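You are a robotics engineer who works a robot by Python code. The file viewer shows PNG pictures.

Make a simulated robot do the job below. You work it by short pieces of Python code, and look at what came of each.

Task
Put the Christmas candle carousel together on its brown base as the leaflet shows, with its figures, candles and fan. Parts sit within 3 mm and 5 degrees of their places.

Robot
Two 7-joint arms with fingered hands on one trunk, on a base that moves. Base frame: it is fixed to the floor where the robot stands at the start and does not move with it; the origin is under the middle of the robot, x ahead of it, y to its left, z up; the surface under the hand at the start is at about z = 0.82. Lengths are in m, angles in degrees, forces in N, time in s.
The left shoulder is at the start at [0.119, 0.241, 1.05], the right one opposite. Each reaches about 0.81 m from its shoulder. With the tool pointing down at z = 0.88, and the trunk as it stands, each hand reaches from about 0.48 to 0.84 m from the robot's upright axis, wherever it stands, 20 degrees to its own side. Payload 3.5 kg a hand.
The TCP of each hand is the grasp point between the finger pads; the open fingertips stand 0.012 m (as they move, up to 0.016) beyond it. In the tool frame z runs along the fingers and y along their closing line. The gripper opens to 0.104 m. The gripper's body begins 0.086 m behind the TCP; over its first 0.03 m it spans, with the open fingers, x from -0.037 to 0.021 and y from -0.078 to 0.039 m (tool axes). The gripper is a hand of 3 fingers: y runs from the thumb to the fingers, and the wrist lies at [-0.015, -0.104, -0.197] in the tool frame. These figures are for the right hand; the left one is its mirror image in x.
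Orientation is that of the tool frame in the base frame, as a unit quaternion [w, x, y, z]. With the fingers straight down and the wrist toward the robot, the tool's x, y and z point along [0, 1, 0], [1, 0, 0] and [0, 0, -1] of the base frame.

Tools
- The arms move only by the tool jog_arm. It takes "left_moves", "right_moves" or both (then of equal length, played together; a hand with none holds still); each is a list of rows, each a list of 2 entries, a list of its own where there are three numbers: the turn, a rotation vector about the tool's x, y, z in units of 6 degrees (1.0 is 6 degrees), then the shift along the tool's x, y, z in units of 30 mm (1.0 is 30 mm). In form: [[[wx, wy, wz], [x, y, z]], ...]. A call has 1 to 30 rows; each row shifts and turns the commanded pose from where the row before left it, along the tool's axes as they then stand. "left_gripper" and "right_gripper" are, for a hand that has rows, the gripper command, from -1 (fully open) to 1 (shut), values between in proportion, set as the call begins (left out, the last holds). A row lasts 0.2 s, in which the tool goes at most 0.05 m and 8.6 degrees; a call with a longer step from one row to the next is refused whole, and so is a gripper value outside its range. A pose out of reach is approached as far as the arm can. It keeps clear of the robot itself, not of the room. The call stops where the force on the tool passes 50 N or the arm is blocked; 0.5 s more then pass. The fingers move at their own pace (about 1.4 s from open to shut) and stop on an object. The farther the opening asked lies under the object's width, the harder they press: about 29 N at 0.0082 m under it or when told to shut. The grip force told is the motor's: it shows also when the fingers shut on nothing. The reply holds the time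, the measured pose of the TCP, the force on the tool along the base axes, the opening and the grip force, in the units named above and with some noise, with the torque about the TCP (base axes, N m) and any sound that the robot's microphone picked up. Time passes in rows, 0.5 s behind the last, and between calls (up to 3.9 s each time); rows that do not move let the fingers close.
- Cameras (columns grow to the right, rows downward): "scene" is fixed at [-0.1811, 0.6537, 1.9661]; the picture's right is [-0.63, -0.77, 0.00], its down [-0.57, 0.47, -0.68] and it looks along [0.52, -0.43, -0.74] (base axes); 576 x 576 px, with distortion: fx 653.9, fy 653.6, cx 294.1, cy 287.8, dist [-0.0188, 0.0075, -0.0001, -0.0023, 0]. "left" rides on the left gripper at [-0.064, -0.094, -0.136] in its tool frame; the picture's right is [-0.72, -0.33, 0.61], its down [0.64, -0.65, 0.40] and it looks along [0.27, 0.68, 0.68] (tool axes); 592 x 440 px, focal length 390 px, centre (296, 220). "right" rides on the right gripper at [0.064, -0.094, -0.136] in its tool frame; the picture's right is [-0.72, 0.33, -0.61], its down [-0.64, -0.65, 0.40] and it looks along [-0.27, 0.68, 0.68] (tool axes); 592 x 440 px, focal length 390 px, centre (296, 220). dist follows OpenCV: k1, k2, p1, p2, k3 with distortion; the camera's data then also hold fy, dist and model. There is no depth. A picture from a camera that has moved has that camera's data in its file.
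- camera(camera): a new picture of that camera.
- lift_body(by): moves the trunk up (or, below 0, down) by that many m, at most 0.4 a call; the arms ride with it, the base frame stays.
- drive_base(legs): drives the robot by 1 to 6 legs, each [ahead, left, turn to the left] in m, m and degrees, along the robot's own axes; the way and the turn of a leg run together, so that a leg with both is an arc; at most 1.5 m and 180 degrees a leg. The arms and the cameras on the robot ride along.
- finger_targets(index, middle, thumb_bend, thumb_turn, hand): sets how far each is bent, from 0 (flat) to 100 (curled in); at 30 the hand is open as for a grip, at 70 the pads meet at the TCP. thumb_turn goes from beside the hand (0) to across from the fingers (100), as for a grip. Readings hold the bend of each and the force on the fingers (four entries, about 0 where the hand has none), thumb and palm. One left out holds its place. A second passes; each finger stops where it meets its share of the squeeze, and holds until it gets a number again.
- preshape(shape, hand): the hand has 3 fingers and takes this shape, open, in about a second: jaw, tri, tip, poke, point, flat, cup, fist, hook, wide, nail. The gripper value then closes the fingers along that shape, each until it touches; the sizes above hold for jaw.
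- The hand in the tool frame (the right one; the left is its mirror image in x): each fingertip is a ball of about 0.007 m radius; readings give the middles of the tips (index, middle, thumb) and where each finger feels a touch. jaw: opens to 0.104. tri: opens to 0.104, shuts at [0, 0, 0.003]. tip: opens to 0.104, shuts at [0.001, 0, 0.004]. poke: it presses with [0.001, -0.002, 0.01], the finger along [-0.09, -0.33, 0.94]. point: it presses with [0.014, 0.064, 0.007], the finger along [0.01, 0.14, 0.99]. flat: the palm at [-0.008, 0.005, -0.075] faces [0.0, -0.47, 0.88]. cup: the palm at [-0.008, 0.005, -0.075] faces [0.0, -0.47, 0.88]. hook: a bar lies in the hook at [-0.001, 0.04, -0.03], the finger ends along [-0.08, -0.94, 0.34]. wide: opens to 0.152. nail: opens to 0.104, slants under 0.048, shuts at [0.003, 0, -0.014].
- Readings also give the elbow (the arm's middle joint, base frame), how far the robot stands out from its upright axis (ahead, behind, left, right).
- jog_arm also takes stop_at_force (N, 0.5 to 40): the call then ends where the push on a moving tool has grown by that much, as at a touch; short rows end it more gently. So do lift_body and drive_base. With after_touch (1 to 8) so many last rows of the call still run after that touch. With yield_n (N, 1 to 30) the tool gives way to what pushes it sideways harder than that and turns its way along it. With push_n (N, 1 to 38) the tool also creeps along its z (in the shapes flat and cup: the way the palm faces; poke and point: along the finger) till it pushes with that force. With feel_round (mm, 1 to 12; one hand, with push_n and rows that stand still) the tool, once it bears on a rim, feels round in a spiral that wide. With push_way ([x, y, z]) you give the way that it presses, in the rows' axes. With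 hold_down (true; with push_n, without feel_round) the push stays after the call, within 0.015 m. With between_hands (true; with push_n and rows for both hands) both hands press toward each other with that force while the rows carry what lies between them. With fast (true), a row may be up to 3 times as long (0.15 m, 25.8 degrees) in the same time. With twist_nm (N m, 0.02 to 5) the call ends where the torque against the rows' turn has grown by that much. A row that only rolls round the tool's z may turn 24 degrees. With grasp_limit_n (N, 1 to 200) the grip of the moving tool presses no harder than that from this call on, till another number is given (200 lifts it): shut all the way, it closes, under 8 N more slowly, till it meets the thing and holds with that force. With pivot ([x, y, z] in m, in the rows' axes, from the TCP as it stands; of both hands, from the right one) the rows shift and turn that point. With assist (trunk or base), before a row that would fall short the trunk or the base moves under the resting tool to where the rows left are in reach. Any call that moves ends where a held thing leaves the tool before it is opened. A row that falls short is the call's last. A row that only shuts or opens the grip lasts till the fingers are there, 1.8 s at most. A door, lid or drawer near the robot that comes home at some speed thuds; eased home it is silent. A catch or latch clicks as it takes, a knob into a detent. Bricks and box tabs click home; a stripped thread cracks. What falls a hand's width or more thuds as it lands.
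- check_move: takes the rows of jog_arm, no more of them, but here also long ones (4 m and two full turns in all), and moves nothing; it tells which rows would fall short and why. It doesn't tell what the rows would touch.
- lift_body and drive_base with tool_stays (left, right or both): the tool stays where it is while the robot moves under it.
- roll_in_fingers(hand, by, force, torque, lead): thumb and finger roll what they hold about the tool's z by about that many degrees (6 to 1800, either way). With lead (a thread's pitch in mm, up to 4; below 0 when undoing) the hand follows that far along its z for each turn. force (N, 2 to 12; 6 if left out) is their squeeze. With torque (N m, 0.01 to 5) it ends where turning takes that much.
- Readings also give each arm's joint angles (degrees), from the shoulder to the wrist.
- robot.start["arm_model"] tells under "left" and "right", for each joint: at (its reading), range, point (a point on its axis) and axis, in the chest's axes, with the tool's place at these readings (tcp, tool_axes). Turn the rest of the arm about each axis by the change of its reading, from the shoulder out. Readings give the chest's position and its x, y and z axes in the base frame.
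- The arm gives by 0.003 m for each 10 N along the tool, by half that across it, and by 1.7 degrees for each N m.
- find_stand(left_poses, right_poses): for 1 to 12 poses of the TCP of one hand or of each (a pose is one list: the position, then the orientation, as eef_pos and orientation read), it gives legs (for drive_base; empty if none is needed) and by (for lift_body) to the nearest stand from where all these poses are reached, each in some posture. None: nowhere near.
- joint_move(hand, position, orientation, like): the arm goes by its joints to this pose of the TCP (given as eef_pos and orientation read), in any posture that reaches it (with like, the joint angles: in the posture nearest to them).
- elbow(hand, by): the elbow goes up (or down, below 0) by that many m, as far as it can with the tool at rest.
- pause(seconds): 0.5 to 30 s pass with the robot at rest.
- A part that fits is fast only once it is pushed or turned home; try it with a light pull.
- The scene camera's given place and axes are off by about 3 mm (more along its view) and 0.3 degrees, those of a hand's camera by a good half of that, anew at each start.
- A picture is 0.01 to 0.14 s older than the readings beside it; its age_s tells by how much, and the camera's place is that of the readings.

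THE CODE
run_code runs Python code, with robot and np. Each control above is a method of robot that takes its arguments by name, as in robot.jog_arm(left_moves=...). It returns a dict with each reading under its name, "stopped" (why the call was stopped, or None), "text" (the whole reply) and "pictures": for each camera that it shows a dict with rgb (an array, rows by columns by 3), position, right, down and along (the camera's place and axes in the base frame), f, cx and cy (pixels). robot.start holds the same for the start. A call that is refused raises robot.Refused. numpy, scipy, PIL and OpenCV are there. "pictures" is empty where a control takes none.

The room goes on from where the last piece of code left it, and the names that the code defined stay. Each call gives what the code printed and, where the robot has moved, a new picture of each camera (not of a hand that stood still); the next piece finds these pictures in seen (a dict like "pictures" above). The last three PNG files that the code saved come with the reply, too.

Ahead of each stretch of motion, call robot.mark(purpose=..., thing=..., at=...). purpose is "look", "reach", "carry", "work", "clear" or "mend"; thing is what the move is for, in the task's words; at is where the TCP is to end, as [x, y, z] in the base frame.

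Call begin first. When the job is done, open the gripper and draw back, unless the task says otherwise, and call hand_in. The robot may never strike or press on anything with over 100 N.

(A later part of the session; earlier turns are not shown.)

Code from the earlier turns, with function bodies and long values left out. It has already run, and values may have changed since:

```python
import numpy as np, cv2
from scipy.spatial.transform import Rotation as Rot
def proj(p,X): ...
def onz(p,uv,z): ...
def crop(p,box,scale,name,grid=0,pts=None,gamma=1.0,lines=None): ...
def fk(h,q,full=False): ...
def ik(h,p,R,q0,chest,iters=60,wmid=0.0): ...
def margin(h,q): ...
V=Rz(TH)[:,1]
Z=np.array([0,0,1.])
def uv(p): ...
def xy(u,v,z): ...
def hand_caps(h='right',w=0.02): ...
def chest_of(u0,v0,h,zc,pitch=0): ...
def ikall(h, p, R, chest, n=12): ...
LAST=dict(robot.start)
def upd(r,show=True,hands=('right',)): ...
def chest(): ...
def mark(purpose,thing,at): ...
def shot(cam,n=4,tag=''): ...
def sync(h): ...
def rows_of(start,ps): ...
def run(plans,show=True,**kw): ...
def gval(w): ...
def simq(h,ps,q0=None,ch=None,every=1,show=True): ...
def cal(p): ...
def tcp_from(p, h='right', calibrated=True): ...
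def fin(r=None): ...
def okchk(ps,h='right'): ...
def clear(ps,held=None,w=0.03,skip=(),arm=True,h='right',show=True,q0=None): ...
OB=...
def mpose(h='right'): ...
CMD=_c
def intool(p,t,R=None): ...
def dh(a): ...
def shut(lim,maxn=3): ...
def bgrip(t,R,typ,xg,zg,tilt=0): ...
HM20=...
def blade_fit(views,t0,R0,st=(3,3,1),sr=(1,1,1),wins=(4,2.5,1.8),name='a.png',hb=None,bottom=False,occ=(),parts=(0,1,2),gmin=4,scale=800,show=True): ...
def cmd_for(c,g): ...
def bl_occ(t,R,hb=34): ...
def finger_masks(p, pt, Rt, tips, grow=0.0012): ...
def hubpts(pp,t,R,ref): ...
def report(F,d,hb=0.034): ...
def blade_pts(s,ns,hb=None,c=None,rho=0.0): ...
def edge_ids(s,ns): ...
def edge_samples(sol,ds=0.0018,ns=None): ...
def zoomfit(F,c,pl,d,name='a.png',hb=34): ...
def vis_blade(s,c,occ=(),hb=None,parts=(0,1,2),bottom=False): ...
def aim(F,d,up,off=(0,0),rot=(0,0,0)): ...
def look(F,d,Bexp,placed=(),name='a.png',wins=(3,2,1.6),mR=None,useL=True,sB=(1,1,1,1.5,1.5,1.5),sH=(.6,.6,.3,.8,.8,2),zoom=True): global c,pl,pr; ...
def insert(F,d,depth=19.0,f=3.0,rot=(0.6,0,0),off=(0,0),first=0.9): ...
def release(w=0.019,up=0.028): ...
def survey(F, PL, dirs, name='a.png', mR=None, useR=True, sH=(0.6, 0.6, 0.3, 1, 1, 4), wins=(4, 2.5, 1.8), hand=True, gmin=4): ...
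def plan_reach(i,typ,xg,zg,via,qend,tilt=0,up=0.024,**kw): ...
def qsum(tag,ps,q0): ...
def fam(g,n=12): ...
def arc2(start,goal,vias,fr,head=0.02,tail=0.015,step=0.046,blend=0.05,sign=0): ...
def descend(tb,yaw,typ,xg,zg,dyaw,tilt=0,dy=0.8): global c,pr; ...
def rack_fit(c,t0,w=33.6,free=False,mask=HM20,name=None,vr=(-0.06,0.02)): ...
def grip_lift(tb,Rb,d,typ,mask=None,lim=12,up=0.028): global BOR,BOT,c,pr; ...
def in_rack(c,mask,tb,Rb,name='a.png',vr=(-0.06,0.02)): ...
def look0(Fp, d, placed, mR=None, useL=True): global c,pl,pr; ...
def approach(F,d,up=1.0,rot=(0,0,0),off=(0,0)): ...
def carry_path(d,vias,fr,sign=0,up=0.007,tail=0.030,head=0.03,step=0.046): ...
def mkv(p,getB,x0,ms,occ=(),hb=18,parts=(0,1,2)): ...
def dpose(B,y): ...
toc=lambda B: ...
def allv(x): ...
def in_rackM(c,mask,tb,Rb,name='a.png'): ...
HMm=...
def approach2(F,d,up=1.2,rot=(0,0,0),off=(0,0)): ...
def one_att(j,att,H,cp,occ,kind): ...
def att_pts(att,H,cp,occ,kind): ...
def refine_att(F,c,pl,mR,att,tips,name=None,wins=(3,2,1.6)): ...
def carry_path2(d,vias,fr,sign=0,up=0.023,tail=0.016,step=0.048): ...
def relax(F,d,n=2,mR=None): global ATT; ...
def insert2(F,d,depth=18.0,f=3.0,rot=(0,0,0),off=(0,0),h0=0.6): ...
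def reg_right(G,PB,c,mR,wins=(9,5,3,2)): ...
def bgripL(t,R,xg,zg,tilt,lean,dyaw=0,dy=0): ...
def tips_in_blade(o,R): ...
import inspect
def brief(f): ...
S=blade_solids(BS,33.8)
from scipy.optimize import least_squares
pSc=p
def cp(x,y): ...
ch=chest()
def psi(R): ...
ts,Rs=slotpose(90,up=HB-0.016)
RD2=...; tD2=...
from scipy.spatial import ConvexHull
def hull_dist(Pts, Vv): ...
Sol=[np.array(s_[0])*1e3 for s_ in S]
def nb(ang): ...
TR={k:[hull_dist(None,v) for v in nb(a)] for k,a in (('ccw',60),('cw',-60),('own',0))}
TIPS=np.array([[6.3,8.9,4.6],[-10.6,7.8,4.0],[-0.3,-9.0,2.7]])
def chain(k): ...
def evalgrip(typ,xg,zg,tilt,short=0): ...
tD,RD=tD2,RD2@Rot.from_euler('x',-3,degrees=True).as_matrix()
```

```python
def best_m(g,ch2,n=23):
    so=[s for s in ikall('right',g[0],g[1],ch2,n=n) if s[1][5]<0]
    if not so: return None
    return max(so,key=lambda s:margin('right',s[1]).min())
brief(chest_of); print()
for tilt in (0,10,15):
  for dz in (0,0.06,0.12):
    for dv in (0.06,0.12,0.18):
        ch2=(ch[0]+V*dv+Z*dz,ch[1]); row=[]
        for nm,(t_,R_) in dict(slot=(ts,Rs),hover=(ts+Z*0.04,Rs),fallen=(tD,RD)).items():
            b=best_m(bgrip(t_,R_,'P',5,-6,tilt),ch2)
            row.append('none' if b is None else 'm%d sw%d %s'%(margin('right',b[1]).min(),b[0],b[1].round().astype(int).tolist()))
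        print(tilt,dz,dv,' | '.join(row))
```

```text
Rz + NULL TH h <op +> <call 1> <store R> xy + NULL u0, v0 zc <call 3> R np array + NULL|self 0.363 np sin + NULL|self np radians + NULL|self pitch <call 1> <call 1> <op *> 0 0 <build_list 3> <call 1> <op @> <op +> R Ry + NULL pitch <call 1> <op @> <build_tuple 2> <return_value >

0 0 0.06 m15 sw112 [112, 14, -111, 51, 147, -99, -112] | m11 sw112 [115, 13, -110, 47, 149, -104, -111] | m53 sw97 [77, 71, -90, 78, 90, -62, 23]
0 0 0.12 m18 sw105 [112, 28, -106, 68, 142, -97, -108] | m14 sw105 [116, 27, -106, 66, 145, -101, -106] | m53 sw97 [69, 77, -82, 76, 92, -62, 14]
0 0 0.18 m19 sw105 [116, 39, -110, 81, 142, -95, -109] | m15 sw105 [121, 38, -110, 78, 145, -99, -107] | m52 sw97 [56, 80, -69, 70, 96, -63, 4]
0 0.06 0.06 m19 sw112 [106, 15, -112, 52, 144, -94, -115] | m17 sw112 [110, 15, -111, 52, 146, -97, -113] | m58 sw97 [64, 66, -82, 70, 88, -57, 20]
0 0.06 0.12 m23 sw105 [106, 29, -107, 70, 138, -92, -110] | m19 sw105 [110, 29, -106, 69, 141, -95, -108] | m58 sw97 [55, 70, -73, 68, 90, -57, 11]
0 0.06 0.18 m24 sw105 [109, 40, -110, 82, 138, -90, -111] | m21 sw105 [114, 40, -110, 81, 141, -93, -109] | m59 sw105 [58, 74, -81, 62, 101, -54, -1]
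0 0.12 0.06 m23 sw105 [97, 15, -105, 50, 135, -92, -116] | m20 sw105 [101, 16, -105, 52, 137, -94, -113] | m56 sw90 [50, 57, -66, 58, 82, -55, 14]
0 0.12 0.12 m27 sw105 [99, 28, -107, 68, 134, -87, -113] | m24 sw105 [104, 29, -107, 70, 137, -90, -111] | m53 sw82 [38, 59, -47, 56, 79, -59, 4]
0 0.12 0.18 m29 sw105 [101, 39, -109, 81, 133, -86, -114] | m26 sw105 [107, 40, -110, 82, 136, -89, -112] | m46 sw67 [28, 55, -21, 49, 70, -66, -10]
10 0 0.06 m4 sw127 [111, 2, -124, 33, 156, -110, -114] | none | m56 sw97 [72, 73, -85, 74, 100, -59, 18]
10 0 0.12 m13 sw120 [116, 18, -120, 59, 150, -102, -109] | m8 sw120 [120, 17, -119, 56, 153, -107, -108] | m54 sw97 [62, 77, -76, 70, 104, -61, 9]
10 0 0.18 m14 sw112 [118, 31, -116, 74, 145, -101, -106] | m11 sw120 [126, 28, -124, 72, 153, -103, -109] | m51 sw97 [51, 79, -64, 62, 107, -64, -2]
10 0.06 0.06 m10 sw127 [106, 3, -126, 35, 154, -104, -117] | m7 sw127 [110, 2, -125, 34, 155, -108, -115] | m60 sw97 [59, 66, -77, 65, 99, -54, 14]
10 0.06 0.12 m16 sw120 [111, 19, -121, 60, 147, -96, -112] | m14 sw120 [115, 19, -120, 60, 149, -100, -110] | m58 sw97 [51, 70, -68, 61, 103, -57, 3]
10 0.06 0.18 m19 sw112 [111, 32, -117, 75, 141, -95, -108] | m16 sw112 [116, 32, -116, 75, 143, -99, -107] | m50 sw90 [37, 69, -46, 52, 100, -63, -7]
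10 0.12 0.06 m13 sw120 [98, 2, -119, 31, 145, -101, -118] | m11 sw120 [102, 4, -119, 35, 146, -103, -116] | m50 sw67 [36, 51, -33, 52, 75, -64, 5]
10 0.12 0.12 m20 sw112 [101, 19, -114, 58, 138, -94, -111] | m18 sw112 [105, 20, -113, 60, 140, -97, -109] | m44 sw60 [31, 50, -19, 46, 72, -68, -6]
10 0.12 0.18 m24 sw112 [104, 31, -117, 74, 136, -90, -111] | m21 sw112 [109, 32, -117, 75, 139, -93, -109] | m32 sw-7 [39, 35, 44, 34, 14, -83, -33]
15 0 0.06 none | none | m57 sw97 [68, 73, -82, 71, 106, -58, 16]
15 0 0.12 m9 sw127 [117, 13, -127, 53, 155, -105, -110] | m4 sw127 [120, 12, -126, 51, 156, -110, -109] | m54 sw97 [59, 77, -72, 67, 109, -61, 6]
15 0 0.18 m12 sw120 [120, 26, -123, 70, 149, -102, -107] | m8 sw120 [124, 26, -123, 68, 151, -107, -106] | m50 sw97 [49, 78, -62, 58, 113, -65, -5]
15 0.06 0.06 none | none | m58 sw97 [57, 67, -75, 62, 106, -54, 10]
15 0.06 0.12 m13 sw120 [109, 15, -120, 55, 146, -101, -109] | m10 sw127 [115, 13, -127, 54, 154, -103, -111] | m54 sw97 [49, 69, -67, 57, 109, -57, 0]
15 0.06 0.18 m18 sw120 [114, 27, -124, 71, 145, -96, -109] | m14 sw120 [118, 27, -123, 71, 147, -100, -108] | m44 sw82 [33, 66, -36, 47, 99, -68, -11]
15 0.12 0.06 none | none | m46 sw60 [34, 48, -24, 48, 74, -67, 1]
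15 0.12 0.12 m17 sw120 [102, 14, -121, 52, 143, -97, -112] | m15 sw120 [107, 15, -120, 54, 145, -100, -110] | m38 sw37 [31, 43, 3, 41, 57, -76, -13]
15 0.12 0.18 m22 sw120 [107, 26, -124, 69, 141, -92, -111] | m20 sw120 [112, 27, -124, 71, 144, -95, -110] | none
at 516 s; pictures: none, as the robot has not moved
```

```python
def sim_all(dv,dz,tilt,verbose=True):
    ch2=(ch[0]+V*dv+Z*dz,ch[1])
    p0,R0=CMD['right']; st=(p0+V*dv,R0)
    q=np.array(LAST['right_joint angles'])
    for f in np.linspace(0,1,6)[1:]:
        r_=ik('right',st[0],st[1],q,(ch[0]+V*dv+Z*dz*f,ch[1])); q=r_[0] if isinstance(r_,tuple) else r_
    g=bgrip(tD,RD,'P',5,-6.3,tilt)
    pre=(g[0]+RD[:,2]*0.03,g[1])
    ps1=arc2(st,pre,[ (st[0]+pre[0])/2+Z*0.01],(0.6,),head=0.0,tail=0.01,blend=0.04,sign=1)+[g]
    Q1=np.array(simq('right',ps1,q0=q,ch=ch2,show=False))
    gh=bgrip(ts+Z*0.039,Rs,'P',5,-6.3,tilt)
    ps2=arc2(g,gh,[xy(0.595,-0.15,0.98),xy(0.54,-0.07,1.135),xy(0.49,0.08,1.15)],(0.12,0.45,0.85),head=0.02,tail=0.016,blend=0.04,sign=1)
    ps2+= [(gh[0]-Z*0.02,gh[1]),(gh[0]-Z*0.039,gh[1])]
    Q2=np.array(simq('right',ps2,q0=Q1[-1],ch=ch2,show=False))
    if verbose:
        for nm,ps_,Q in (('reach',ps1,Q1),('carry',ps2,Q2)):
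            for p_,q_ in list(zip(ps_,Q))[::2]+[(ps_[-1],Q[-1])]:
                f_=fk('right',q_); e=np.linalg.norm(ch2[0]+ch2[1]@f_[0]-p_[0])
                print(nm,uv(p_[0]).round(3),round(psi(p_[1])),q_.round(),'m',margin('right',q_).min().round(),'err %.4f'%e)
    return ps1,Q1,ps2,Q2
o_=sim_all(0.15,0.08,12)
```

```text
reach [ 0.567 -0.176  1.018] -55 [  91.   85.  -99.  112.   55. -101.  112.] m 14.0 err 0.0001
reach [ 0.575 -0.174  1.001] -44 [ 90.  88. -99. 110.  56. -89. 100.] m 26.0 err 0.0000
reach [ 0.583 -0.171  0.983] -31 [  89.   91. -100.  105.   62.  -75.   84.] m 39.0 err 0.0000
reach [ 0.592 -0.168  0.964] -18 [  88.   90. -101.   97.   72.  -63.   64.] m 46.0 err 0.0000
reach [ 0.605 -0.165  0.934] -3 [  85.   85. -104.   84.   90.  -52.   39.] m 43.0 err 0.0001
reach [ 0.618 -0.161  0.902] 12 [  78.   76. -104.   63.  115.  -51.    5.] m 43.0 err 0.0001
reach [ 0.623 -0.159  0.878] 19 [  72.   69. -102.   49.  127.  -54.  -11.] m 37.0 err 0.0000
reach [ 0.608 -0.161  0.852] 19 [  68.   69. -102.   51.  129.  -50.  -12.] m 35.0 err 0.0000
carry [ 0.608 -0.161  0.87 ] 20 [  71.   71. -103.   55.  127.  -51.  -10.] m 37.0 err 0.0001
carry [ 0.599 -0.153  0.947] 34 [  81.   78. -100.   64.  121.  -62.  -15.] m 43.0 err 0.0000
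carry [ 0.586 -0.136  1.006] 50 [ 88.  80. -97.  69. 119. -74. -23.] m 41.0 err 0.0000
carry [ 0.57  -0.114  1.05 ] 65 [ 92.  80. -94.  72. 120. -83. -30.] m 32.0 err 0.0000
carry [ 0.555 -0.091  1.094] 80 [ 96.  78. -91.  75. 122. -92. -37.] m 23.0 err 0.0000
carry [ 0.54  -0.068  1.133] 94 [ 100.   74.  -88.   77.  124. -100.  -43.] m 15.0 err 0.0000
carry [ 0.528 -0.033  1.139] 109 [  99.   69.  -87.   78.  126. -102.  -51.] m 13.0 err 0.0000
carry [0.516 0.001 1.142] 123 [  99.   63.  -86.   78.  128. -104.  -59.] m 11.0 err 0.0000
carry [0.505 0.036 1.146] 137 [  98.   56.  -86.   78.  128. -107.  -67.] m 8.0 err 0.0000
carry [0.493 0.071 1.149] 151 [  98.   49.  -84.   77.  128. -110.  -75.] m 5.0 err 0.0000
carry [0.479 0.128 1.141] 166 [  97.   39.  -84.   74.  127. -111.  -85.] m 4.0 err 0.0000
carry [0.466 0.182 1.127] 178 [  97.   28.  -84.   67.  123. -112.  -94.] m 3.0 err 0.0000
carry [0.466 0.185 1.094] 179 [  93.   27.  -85.   67.  121. -109.  -97.] m 6.0 err 0.0000
carry [0.466 0.185 1.075] 179 [  92.   27.  -86.   66.  120. -108.  -98.] m 7.0 err 0.0000
at 516 s; pictures: none, as the robot has not moved
```

```python
brief(upd); print(); brief(sync); print(); brief(fin); print()
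hd=np.radians(LAST['robot x, y, heading'][2]); dvec=V*0.15
leg=[float(dvec[0]*np.cos(hd)+dvec[1]*np.sin(hd)),float(-dvec[0]*np.sin(hd)+dvec[1]*np.cos(hd)),0.0]
print(leg)
mark('mend','blade',CMD['right'][0]+dvec)
r=robot.drive_base(legs=[leg],tool_stays='left')
print(r['text'][:1500])
upd(r)
```

```text
r items + NULL|self <call 0> <get_iter > <for_iter to L3> <unpack_sequence 2> <store_store k, v> k ('pictures', 'text') <contains_op 1> <pop_jump_if_true to L2> <jump_backward to L1> v LAST k <store_subscr > <jump_backward to L1> <end_for > LOG append + NULL|self r items + NULL|self <call 0> <get_iter > k v <swap 3> <build_map 0> <swap 2> <get_iter > <for_iter to L6> <unpack_sequence 2> <store_store k, v> k 'pictures' <compare_op bool(!=)> <pop_jump_if_true to L5> <jump_backward to L4> k, v <map_add 2> <jump_backward to L4> <end_for > <swap 3> <store v> <store k> <call 1> show <to_bool > <pop_jump_if_false to L13> print + NULL 't=%.1f stopped=%s' r get + NULL|self 'clock' -1 <call 2> r get + NULL|self 'stopped' <call 1> <build_tuple 2> <op %> <call 1> hands <get_iter > <for_iter to L9> <store h> h '_eef_pos' <op +> r <contains_op 0> <pop_jump_if_true to L8> <jump_backward to L7> print + NULL ' ' h 'uv' uv + NULL r, h '_eef_pos' <op +> <subscr > <call 1> round + NULL|self 4 <call 1> 'F' r, h '_ft_force' <op +> <subscr > 'M' r, h '_moment' <op +> <subscr > 'w' r, h '_gripper_width' <op +> <subscr > 'gf' r, h '_finger_force' <op +> <subscr > 'q' r, h '_joint angles' <op +> <subscr > <call 14> <jump_backward to L7> <end_for > ('clock', 'left_', 'right_', 'trunk travel', 'robot x', 'stands out', 'chest ') <store known> r 'text' <subscr > split + NULL|self '\n' <call 1> <get_iter > l <swap 2> <build_list 0> <swap 2> <get_iter > <for_iter to L12> <store_load l, l> startswith +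 NULL|self known <call 1> <to_bool > <pop_jump_if_false to L11> <jump_backward to L10> l <list_append 2> <jump_backward to L10> <end_for > <store ex> <store l> ex <to_bool > <pop_jump_if_false to L13> print + NULL '  >>' ' | ' join + NULL|self ex <call 1> <call 2> r <return_value > <swap 2> <swap 3> <store v> <store k> <reraise 0> <swap 2> <swap 2> <store l> <reraise 0>

pose + NULL h <call 1> CMD h <store_subscr > <return_const None>

print + NULL '  tips' LAST 'right_fingertips' <subscr > 'ff' LAST 'right_finger forces' <subscr > 'bend' LAST 'right_bend' <subscr > 'touch' r <copy 1> <to_bool > <pop_jump_if_true to L1> LOG -1 <subscr > get + NULL|self 'right_touch' <call 1> <call 8> <return_const None>

[0.08103604807164826, 0.12622661729179593, 0.0]
clock: 519.3
left_eef_pos: [0.1768, 0.4786, 0.9909]
left_orientation: [0.38, 0.626, 0.661, -0.162]
left_ft_force: [-0.2, 0.5, 0.4]
left_moment: [0.0, 0.0, 0.0]
left_gripper_width: 0.1036
left_finger_force: 0.0
left_shape: jaw
left_bend: [30.0, 30.0, 30.0, 97.0]
left_finger forces: [0.0, 0.0, 0.1, 0.1, 0.1, 0.0]
left_fingertips: [[-0.0065, 0.0582, 0.002], [0.0108, 0.0586, 0.0039], [0.0006, -0.0599, 0.0027]]
left_joint angles: [61.4, 48.2, -66.2, 98.6, 123.4, -40.8, -14.3]
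left_elbow: [-0.2496, 0.5516, 1.0935]
right_eef_pos: [0.5928, 0.0277, 1.0231]
right_orientation: [0.047, 0.892, 0.442, -0.077]
right_ft_force: [-1.1, 0.5, 0.4]
right_moment: [0.01, 0.02, -0.01]
right_gripper_width: 0.0
right_finger_force: 11.9
right_shape: jaw
right_bend: [70.0, 71.0, 72.0, 100.0]
right_finger forces: [0.0, 0.1, 0.0, 0.0, 0.0, 0.2]
right_fingertips: [[0.0064, 0.0043, 0.0038], [-0.01, 0.0049, 0.0022], [0.0, -0.0026, 0.002]]
right_joint angles: [99.2, 85.8, -91.7, 114.3, 58.7, -115.1, 107.2]
right_elbow: [0.4449, -0.1571, 1.2137]
trunk travel left (down, up): [-0.31, 0.444]
robot x, y, heading: [-0.049, 0.0757, 52.1]
stands out: [0.537, 0.24, 0.522, 0.602]
chest position: [-0.0247, 0.1133, 1.2173]
chest axes: [[0.6065, 0.7861, -0.1195], [-0.7918, 0.6108, 0.0], [0.073, 0.0946, 0.9928]]
t=519.3 stopped=None
  right uv [ 0.5674 -0.1738  1.0231] F [-1.1, 0.5, 0.4] M [0.01, 0.02, -0.01] w 0.0 gf 11.9 q [99.2, 85.8, -91.7, 114.3, 58.7, -115.1, 107.2]
at 519 s; pictures: scene, right
```

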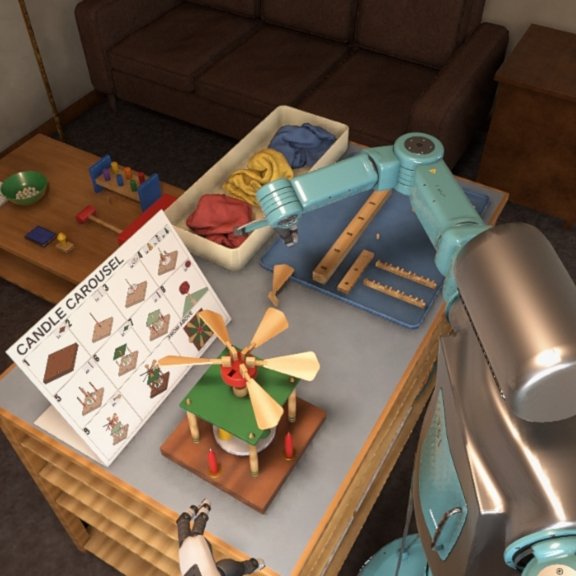

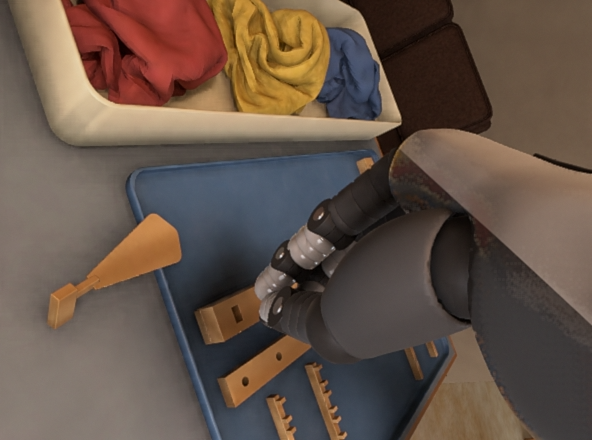

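```python
sync('right'); sync('left')
pr=shot('right',5); c=cal(pr); cA=c
def from_corners(c,obs,t0,R0):
    M=np.array([[105.7,21.4,5.6],[118,0,-8.4],[105.7,-22.9,-22.5],[22.4,0,-8.4],[0,0,0],[0,0,-33.8]])/1e3
    def r_(x):
        R=Rot.from_rotvec(x[3:]).as_matrix()@R0; t=t0+x[:3]
        return np.r_[(proj(c,M@R.T+t)-np.array(obs)).ravel(),x[2]*300,x[3:]*20]
    s=least_squares(r_,np.zeros(6)); return t0+s.x[:3],Rot.from_rotvec(s.x[3:]).as_matrix()@R0
M_=np.array([[105.7,21.4,5.6],[118,0,-8.4],[105.7,-22.9,-22.5],[22.4,0,-8.4],[0,0,0],[0,0,-33.8]])/1e3
print(proj(c,M_@RD.T+tD).round(1))
tA,RA=blade_fit([(c,HMm)],tD,RD,st=(4,4,3),sr=(3,3,3),hb=33.8,bottom=True,wins=(8,5,3,2,1.6),name='a.png')
print('lowest tenon z',(np.array(S[0][0])@RA.T+tA)[:,2].min(), 'vane z',(np.array(S[2][0])@RA.T+tA)[:,2].round(4))
```

```text
[[156.2 209.9]
 [179.1 229.1]
 [185.3 259.4]
 [ 94.9 281. ]
 [ 69.5 290. ]
 [ 64.  318.9]]
  pfit med 0.20 n [218]
blade [ 0.6089 -0.1566  0.8474] yaw/pitch/roll [-73.98   4.15 -30.09] sd [0.05 0.18 0.55 0.14 0.14 0.05]
lowest tenon z 0.8157192730524472 vane z [0.8391 0.8338 0.832  0.8319 0.8318 0.8386 0.8364 0.8311 0.8292 0.8292 0.8291 0.8359]
at 519 s; pictures: a.png
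```

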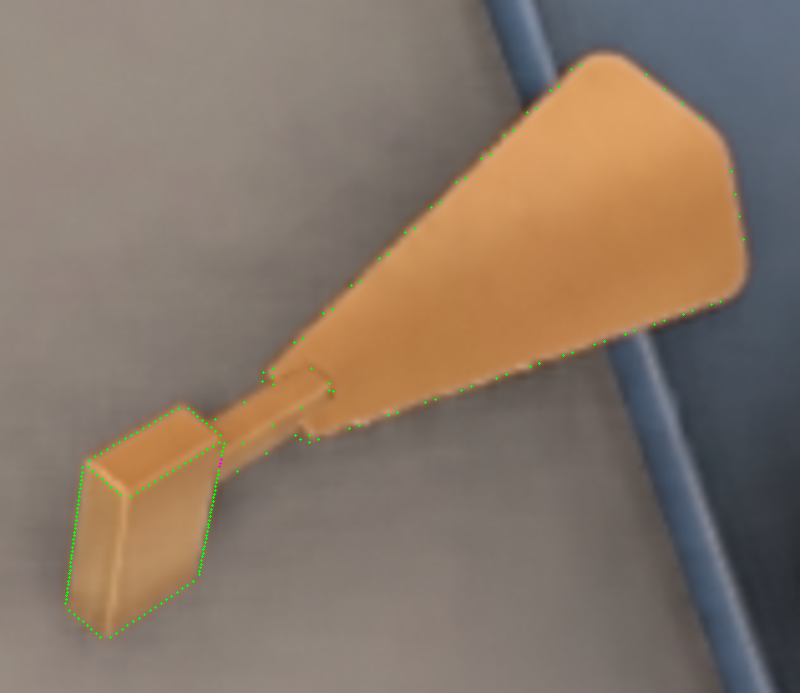

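```python
mark('mend','blade',CMD['right'][0])
r=robot.lift_body(by=0.08,tool_stays='both'); upd(r); sync('right'); sync('left')
print(r['chest position'],r['chest axes'],r['left_joint angles'],uv(np.array(r['left_eef_pos'])))
brief(okchk); print(); brief(rows_of); print(); brief(run); print(); brief(gval)
```

```text
t=521.1 stopped=None
  right uv [ 0.5672 -0.1735  1.0214] F [0.6, -0.2, -0.2] M [0.04, 0.0, 0.04] w 0.0 gf 11.8 q [89.1, 80.7, -99.6, 108.0, 55.3, -103.0, 114.2]
[-0.0378, 0.0994, 1.2951] [[0.6095, 0.79, -0.0669], [-0.7918, 0.6108, 0.0], [0.0409, 0.053, 0.9978]] [51.4, 40.7, -65.4, 83.7, 127.4, -43.5, -30.0] [0.3277 0.3906 0.9906]
robot check_move () <build_map 0> h '_moves' <op +> rows_of + NULL CMD h <subscr > ps <call 2> <build_map 1> <dict_merge 1> <call_function_ex 1> <store r> 'every row is in reach' r 'text' <subscr > <contains_op 0> <store ok> ok <to_bool > <pop_jump_if_true to L1> print + NULL 'check:' r 'text' <subscr > split + NULL|self '\n' <call 1> 0 <subscr > <call 2> ok <return_value >

start <unpack_sequence 2> <store_store p, R> <build_list 0> <store rows> ps <get_iter > <for_iter to L2> <unpack_sequence 2> <store_store p2, R2> rows append + NULL|self list + NULL map + NULL float np degrees + NULL|self Rot from_matrix + NULL|self R T R2 <op @> <call 1> as_rotvec + NULL|self <call 0> <call 1> 6 <op /> <call 2> <call 1> list + NULL map + NULL float R T p2, p <op -> <op @> 0.03 <op /> <call 2> <call 1> <build_list 2> <call 1> p2, R2 <store_store R, p> <jump_backward to L1> <end_for > rows <return_value >

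len + NULL next + NULL iter + NULL plans values + NULL|self <call 0> <call 1> <call 1> <call 1> <store n> robot jog_arm () <build_map 0> plans items + NULL|self <call 0> <get_iter > h ps <swap 3> <build_map 0> <swap 2> <get_iter > <for_iter to L2> <unpack_sequence 2> <store_store h, ps> h '_moves' <op +> rows_of + NULL CMD h <subscr > ps <call 2> <map_add 2> <jump_backward to L1> <end_for > <swap 3> <store ps> <store h> <dict_merge 1> kw <dict_merge 1> <call_function_ex 1> <store r> upd + NULL r, show tuple + NULL plans <call 1> <call 3> plans items + NULL|self <call 0> <get_iter > <extended_arg 1> <for_iter to L11> <unpack_sequence 2> <store_store h, ps> mpose + NULL h <call 1> <unpack_sequence 2> <store_store p, R> p, ps -1 <subscr > 0 <subscr > <op -> 1000 <op *> <store dp> np degrees + NULL|self Rot from_matrix + NULL|self R, ps -1 <subscr > 1 <subscr > T <op @> <call 1> as_rotvec + NULL|self <call 0> <call 1> <store dr> show <to_bool > <pop_jump_if_false to L4> print + NULL '  ' h 'n' n 'meas-cmd mm' uv + NULL dp <call 1> round + NULL|self 1 <call 1> 'deg' uv + NULL dr <call 1> round + NULL|self 2 <call 1> <call 8> np linalg norm + NULL|self r, h '_ft_force' <op +> <subscr > <call 1> 2.8 <compare_op bool(>)> <pop_jump_if_false to L5> 0.0 <jump_forward to L6> 0.25 <store g> ps -1 <subscr > 0 <subscr > g, dp <op *> 1000 <op /> <op +> rotv + NULL np radians + NULL|self g, dr <op *> <call 1> <call 1> ps -1 <subscr > 1 <subscr > <op @> <build_tuple 2> CMD h <store_subscr > r get + NULL|self 'stopped' <call 1> <to_bool > <pop_jump_if_true to L8> kw get + NULL|self 'push_n' <call 1> <to_bool > <pop_jump_if_true to L8> kw get + NULL|self 'yield_n' <call 1> <to_bool > <pop_jump_if_true to L8> np linalg norm + NULL|self dp <call 1> 5 <compare_op bool(>)> <pop_jump_if_true to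 L7> <extended_arg 1> <jump_backward to L3> g 0 <compare_op bool(>)> <pop_jump_if_true to L8> <extended_arg 1> <jump_backward to L3> p np linalg norm + NULL|self dr <call 1> 0.7 <compare_op bool(>)> <pop_jump_if_false to L9> R <jump_forward to L10> ps -1 <subscr > 1 <subscr > <build_tuple 2> CMD h <store_subscr > print + NULL '   (resync)' <call 1> <extended_arg 1> <jump_backward to L3> <end_for > r <return_value > <swap 2> <swap 3> <store ps> <store h> <reraise 0>

1 2 w <op *> 0.104 <op /> <op -> <return_value >
at 521 s; pictures: scene
```

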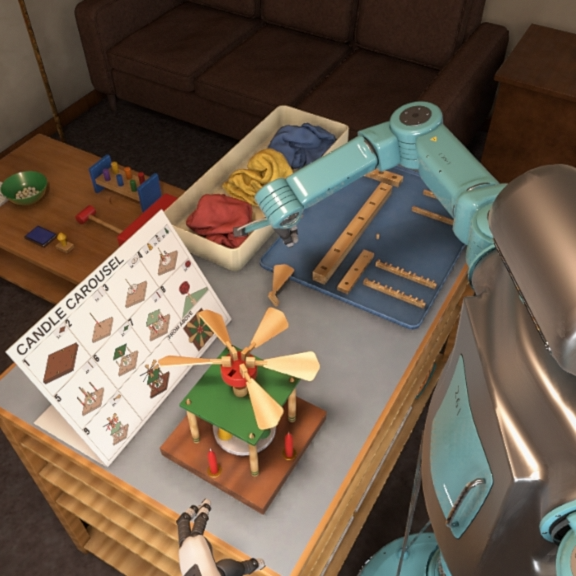

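```python
ch=chest()
tD,RD=tA+Z*0.005,RA
TILT=12
o_=sim_all(0,0,TILT)
ps1,Q1,ps2,Q2=o_
seq=ps1[2::3]+[ps1[-1]]+ps2[1::2][:-1]+[ps2[-3],ps2[-1]]
print(len(seq))
r=robot.check_move(right_moves=rows_of(CMD['right'],seq)); print(r['text'][:1200])
print(clear(ps1,None,0.03,skip=('f0k',)))
```

```text
reach [ 0.569 -0.173  1.018] -55 [  89.   82. -100.  107.   55. -100.  111.] m 15.0 err 0.0001
reach [ 0.577 -0.171  1.001] -44 [  88.   85. -100.  106.   57.  -88.   99.] m 27.0 err 0.0001
reach [ 0.585 -0.169  0.982] -31 [  87.   87. -101.  101.   62.  -75.   83.] m 40.0 err 0.0001
reach [ 0.594 -0.166  0.963] -18 [  85.   86. -102.   93.   72.  -63.   64.] m 45.0 err 0.0001
reach [ 0.605 -0.163  0.933] -4 [  82.   82. -103.   79.   90.  -53.   38.] m 44.0 err 0.0001
reach [ 0.618 -0.159  0.9  ] 12 [  74.   72. -102.   58.  115.  -52.    5.] m 45.0 err 0.0001
reach [ 0.623 -0.158  0.877] 18 [ 68.  64. -99.  43. 126. -56. -11.] m 38.0 err 0.0000
reach [ 0.608 -0.16   0.851] 18 [ 64.  65. -99.  45. 127. -52. -12.] m 37.0 err 0.0000
carry [ 0.608 -0.16   0.869] 19 [  67.   67. -100.   49.  125.  -52.  -10.] m 39.0 err 0.0001
carry [ 0.599 -0.153  0.946] 33 [ 77.  75. -98.  59. 120. -63. -15.] m 44.0 err 0.0000
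carry [ 0.586 -0.136  1.006] 49 [ 84.  77. -95.  64. 118. -74. -23.] m 41.0 err 0.0001
carry [ 0.57  -0.114  1.05 ] 65 [ 88.  76. -92.  68. 119. -83. -31.] m 32.0 err 0.0001
carry [ 0.555 -0.091  1.093] 80 [ 92.  74. -90.  70. 120. -92. -38.] m 23.0 err 0.0001
carry [ 0.54  -0.068  1.133] 94 [  96.   71.  -87.   72.  123. -100.  -44.] m 15.0 err 0.0001
carry [ 0.528 -0.034  1.139] 108 [  96.   66.  -86.   72.  125. -103.  -53.] m 12.0 err 0.0001
carry [0.516 0.001 1.142] 123 [  95.   60.  -86.   73.  126. -106.  -61.] m 9.0 err 0.0001
carry [0.505 0.036 1.146] 137 [  95.   53.  -85.   72.  127. -109.  -69.] m 6.0 err 0.0001
carry [0.493 0.071 1.149] 151 [  95.   47.  -84.   71.  126. -112.  -78.] m 3.0 err 0.0001
carry [0.479 0.128 1.141] 166 [  94.   36.  -83.   67.  125. -113.  -88.] m 2.0 err 0.0000
carry [0.466 0.182 1.127] 178 [  93.   25.  -84.   59.  121. -115.  -98.] m 0.0 err 0.0000
carry [0.466 0.185 1.094] 179 [  90.   24.  -85.   59.  119. -112. -101.] m 3.0 err 0.0000
carry [0.466 0.185 1.075] 179 [  89.   24.  -85.   59.  118. -110. -102.] m 5.0 err 0.0000
19
every row is in reach
right fingertips at the last pose, as now bent (base frame): [[0.374, 0.322, 1.073], [0.368, 0.338, 1.072], [0.378, 0.331, 1.074]]
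clear: hand-table 4@13, hand-basket 9@12, hand-leaflet 63@12, hand-tray 70@13, hand-brack 95@13, arm-basket 109@13
0.0037148612395650274
at 521 s; pictures: scene
```

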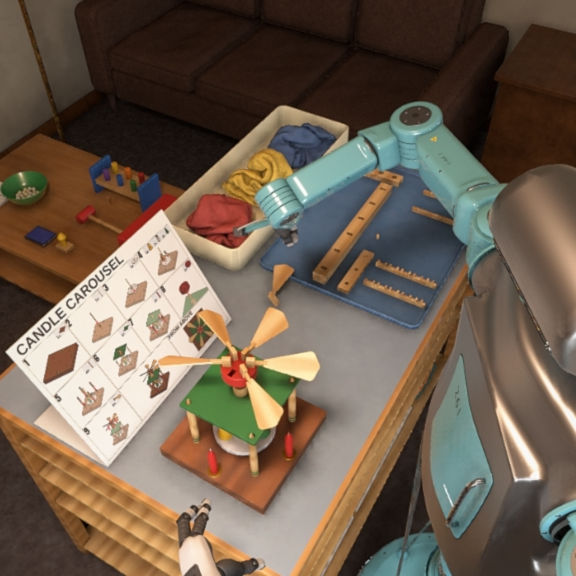

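```python
for px in [(75,145),(200,146),(300,141),(380,140)]: print('bottom',uv(onz(cA,np.array(px,float),0.822)).round(3))
for zt in (0.87,0.89,0.91,0.93):
    print(zt,[uv(onz(cA,np.array(px,float),zt)).round(3)[:2].tolist() for px in [(100,108),(250,118),(398,122)]],[uv(onz(pSc,np.array(px,float),zt)).round(3)[:2].tolist() for px in [(234,249),(290,190),(345,126)]])
crop(cA,(0,0,420,200),4,'a.png')
crop(pSc,(160,100,360,290),6,'b.png')
```

```text
bottom [ 0.728 -0.208  0.822]
bottom [ 0.726 -0.342  0.822]
bottom [ 0.732 -0.539  0.822]
bottom [ 0.734 -0.834  0.822]
0.87 [[0.738, -0.211], [0.738, -0.384], [0.753, -0.838]] [[0.75, -0.221], [0.749, -0.48], [0.763, -0.817]]
0.89 [[0.727, -0.199], [0.727, -0.359], [0.741, -0.78]] [[0.737, -0.204], [0.737, -0.459], [0.75, -0.79]]
0.91 [[0.716, -0.187], [0.716, -0.334], [0.729, -0.721]] [[0.724, -0.188], [0.724, -0.438], [0.737, -0.763]]
0.93 [[0.705, -0.175], [0.705, -0.309], [0.717, -0.663]] [[0.711, -0.172], [0.711, -0.417], [0.724, -0.735]]
at 521 s; pictures: a.png, b.png
```

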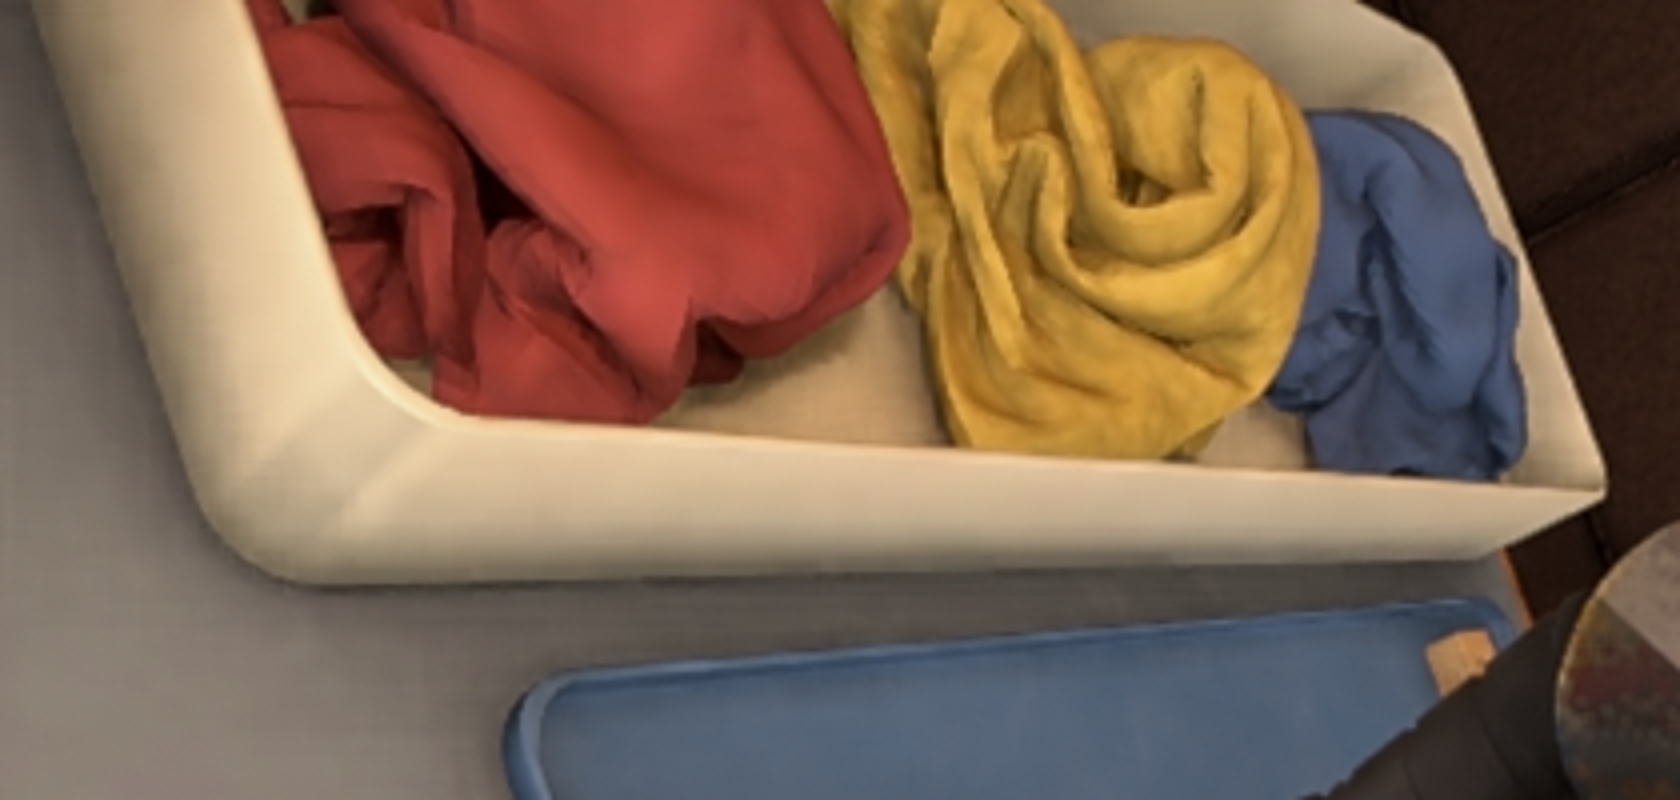

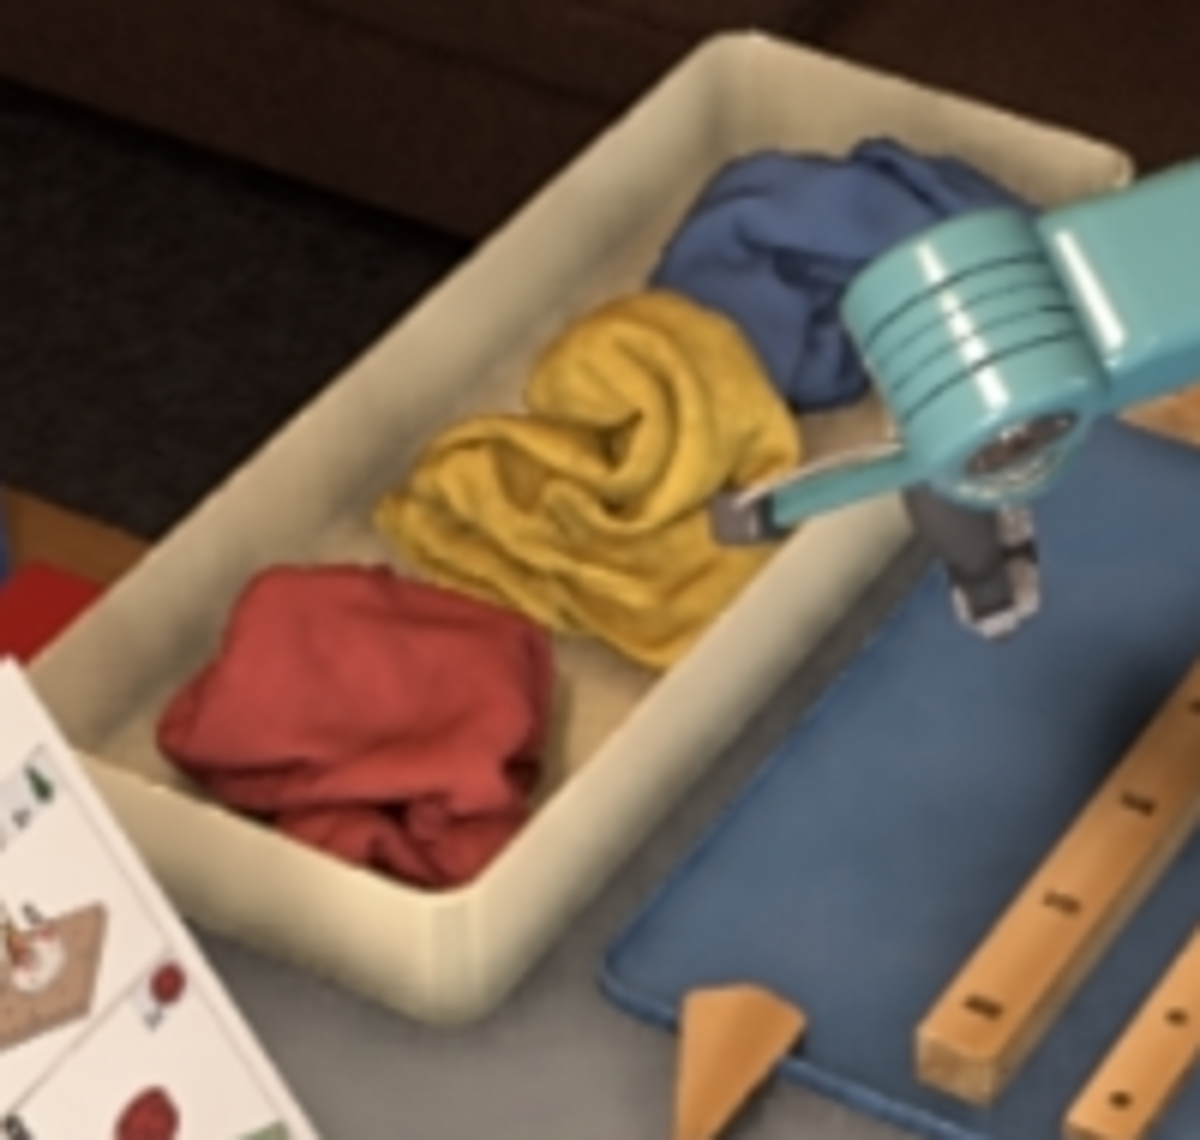

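```python
OB['basket']=('b',xy(0.845,-0.49,0.858),OB['basket'][2],np.array([0.12,0.315,0.037]))
g=bgrip(tD,RD,'P',5,-6.3,TILT)
pre=(g[0]+RD[:,2]*0.028,g[1])
ps=arc2(CMD['right'],pre,[(CMD['right'][0]+pre[0])/2+Z*0.01],(0.6,),head=0.0,tail=0.008,blend=0.04,sign=1)
ok=okchk(ps); cl=clear(ps+[g],None,0.024); print(ok,len(ps))
if ok:
    mark('mend','blade',g[0])
    r=run({'right':ps},right_gripper=gval(0.024),grasp_limit_n=12); fin()
    pr=shot('right',5); c=cal(pr); cB=c
```

```text
clear: hand-table 5@12, hand-basket 24@11, hand-leaflet 63@11, hand-tray 70@12, hand-brack 96@12, hand-f0 115@2
True 12
t=523.9 stopped=None
  right uv [ 0.6226 -0.159   0.8765] F [0.0, 0.3, -0.4] M [0.0, -0.03, 0.01] w 0.0232 gf 0.2 q [65.5, 64.7, -94.6, 43.7, 122.2, -56.4, -10.0]
  >> right joints allow a turn about the tool's z of: [80.0, -10.0]
   right n 12 meas-cmd mm [-0.7  0.5  1.2] deg [-0.03  0.23 -0.02]
  tips [[0.0065, 0.019, 0.0034], [-0.0106, 0.019, 0.0039], [-0.0001, -0.0197, 0.0036]] ff [0.1, 0.1, 0.1, 0.0, 0.0, 0.1] bend [61.0, 61.0, 61.0, 100.0] touch None
at 524 s; pictures: scene, right
```

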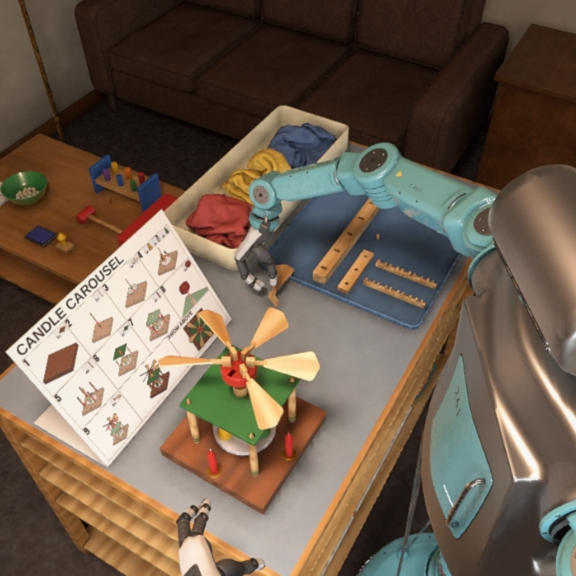

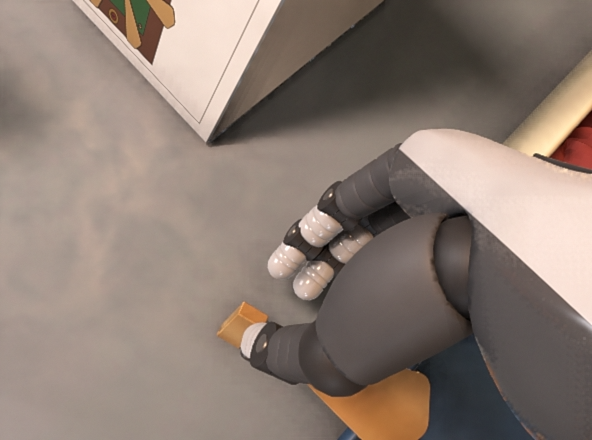

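```python
crop(c,(200,230,450,440),5,'a.png',grid=20,pts=proj(c,np.vstack([np.array(s_[0]) for s_ in S])@RD.T+tD))
print(HM20)
```

```text
[[(241.66666666666666, 341.66666666666663), (244.0, 326.66666666666663), (253.33333333333334, 315.66666666666663), (273.33333333333337, 314.0), (286.66666666666663, 319.33333333333337), (315.0, 316.66666666666663), (321.66666666666663, 296.66666666666663), (330.0, 278.33333333333337), (353.33333333333337, 251.66666666666669), (383.3333333333333, 230.0), (450.0, 206.66666666666666), (600.0, 206.66666666666666), (600.0, 440.0), (450.0, 440.0), (450.0, 348.33333333333337), (395.0, 374.0), (366.6666666666667, 385.0), (350.0, 396.0), (330.0, 393.33333333333337), (306.66666666666663, 380.66666666666663), (295.0, 380.0), (253.33333333333334, 363.33333333333337), (243.33333333333334, 351.66666666666663)], [(264.33333333333337, 271.6666666666667), (273.33333333333337, 251.66666666666669), (296.66666666666663, 218.33333333333331), (333.33333333333337, 180.0), (396.6666666666667, 146.66666666666666), (600.0, 146.66666666666666), (600.0, 216.66666666666669), (433.3333333333333, 216.66666666666669), (333.33333333333337, 280.0), (316.66666666666663, 305.0), (303.33333333333337, 307.33333333333337), (290.0, 296.66666666666663), (290.0, 283.33333333333337), (276.66666666666663, 285.0)]]
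at 524 s; pictures: a.png
```

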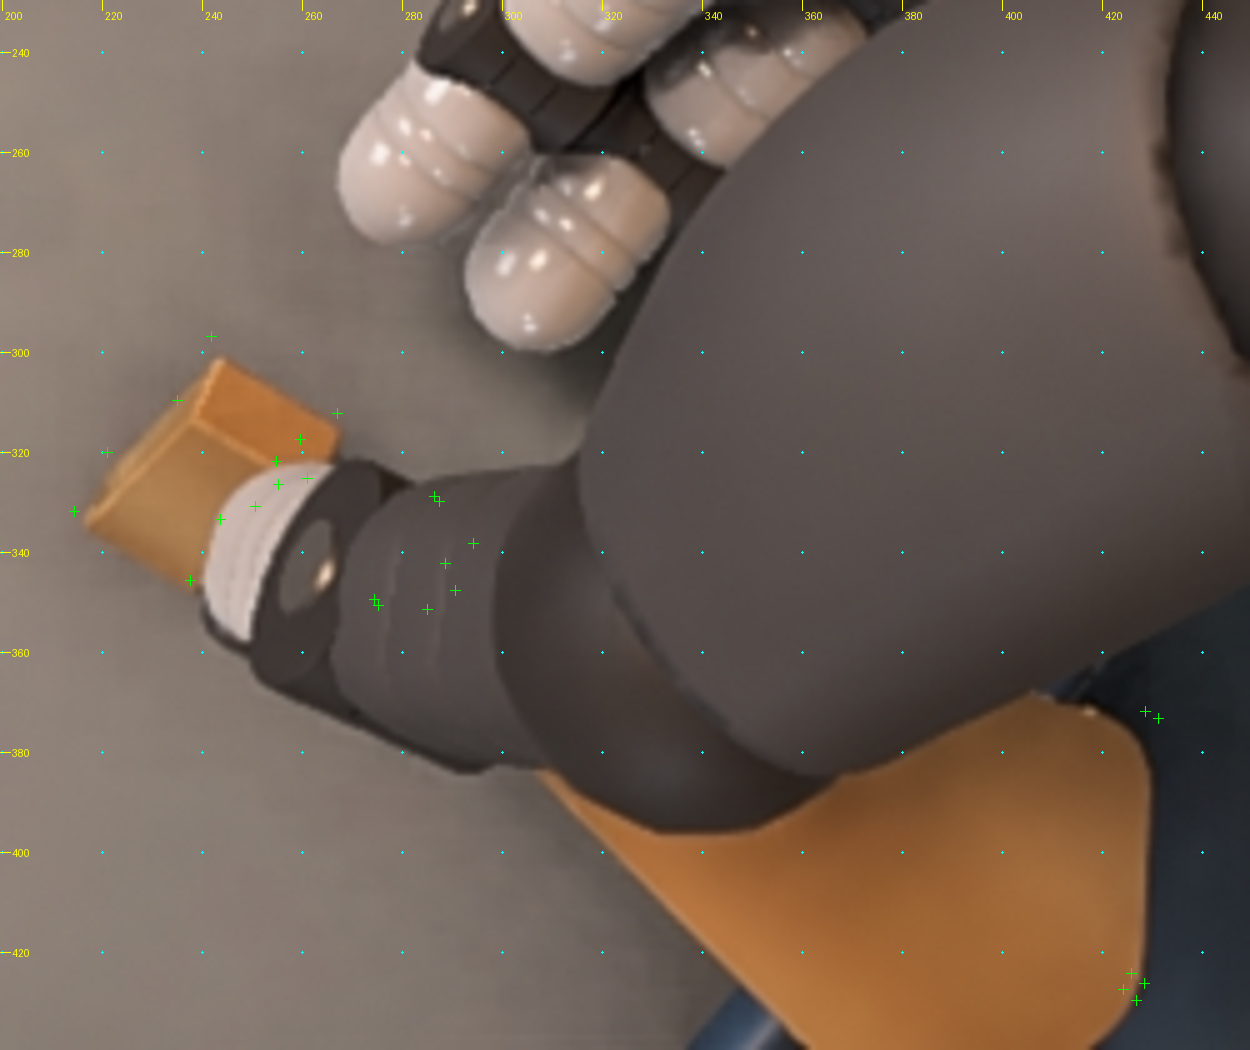

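```python
HM24=[[(238,352),(239,335),(246,322),(262,319),(275,319),(284,323),(312,319),(316,298),(330,273),(600,200),(600,330),(450,350),(405,372),(368,388),(350,400),(330,400),(305,387),(292,387),(250,369)]]
tB,RB=blade_fit([(c,HM24)],tD,RD,st=(3,3,3),sr=(.7,.7,.7),hb=33.8,bottom=True,wins=(7,4,2.5,1.6),name='a.png')
print('lowest tenon z',(np.array(S[0][0])@RB.T+tB)[:,2].min())
tC,RC=blade_fit([(c,HM24),(cA,HMm)],(tB+tA)/2,RB,st=(3,3,3),sr=(1,1,1),hb=33.8,bottom=True,wins=(7,4,2.5,1.6),name='b.png')
print('lowest tenon z',(np.array(S[0][0])@RC.T+tC)[:,2].min())
pt,Rt=tcp_from(c); print('tcp cam',uv(pt),'reading',uv(mpose('right')[0]))
for t_,R_ in ((tB,RB),(tC,RC)):
    o,oR=intool(c,t_,R_); tips_in_blade(o,oR)
```

```text
pfit med 0.09 n [105]
blade [ 0.6081 -0.1587  0.8502] yaw/pitch/roll [-73.96   4.4  -29.93] sd [0.04 0.05 0.36 0.17 0.11 0.06]
lowest tenon z 0.8184373950555934
  pfit med 0.20 n [101, 217]
blade [ 0.6091 -0.159   0.8408] yaw/pitch/roll [-73.99   4.26 -30.19] sd [0.04 0.04 0.14 0.09 0.12 0.05]
lowest tenon z 0.8091361446328103
tcp cam [ 0.6213 -0.159   0.8772] reading [ 0.6217 -0.1576  0.8761]
tips (index,middle,thumb) in blade frame
 [[ -3.1  16.9  26.4]
 [ 13.6  16.9  22.3]
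 [  3.3 -21.8  25.1]]
tips (index,middle,thumb) in blade frame
 [[ -4.3  11.3  34. ]
 [ 12.3  11.3  30. ]
 [  2.1 -27.4  32.5]]
at 524 s; pictures: a.png, b.png
```

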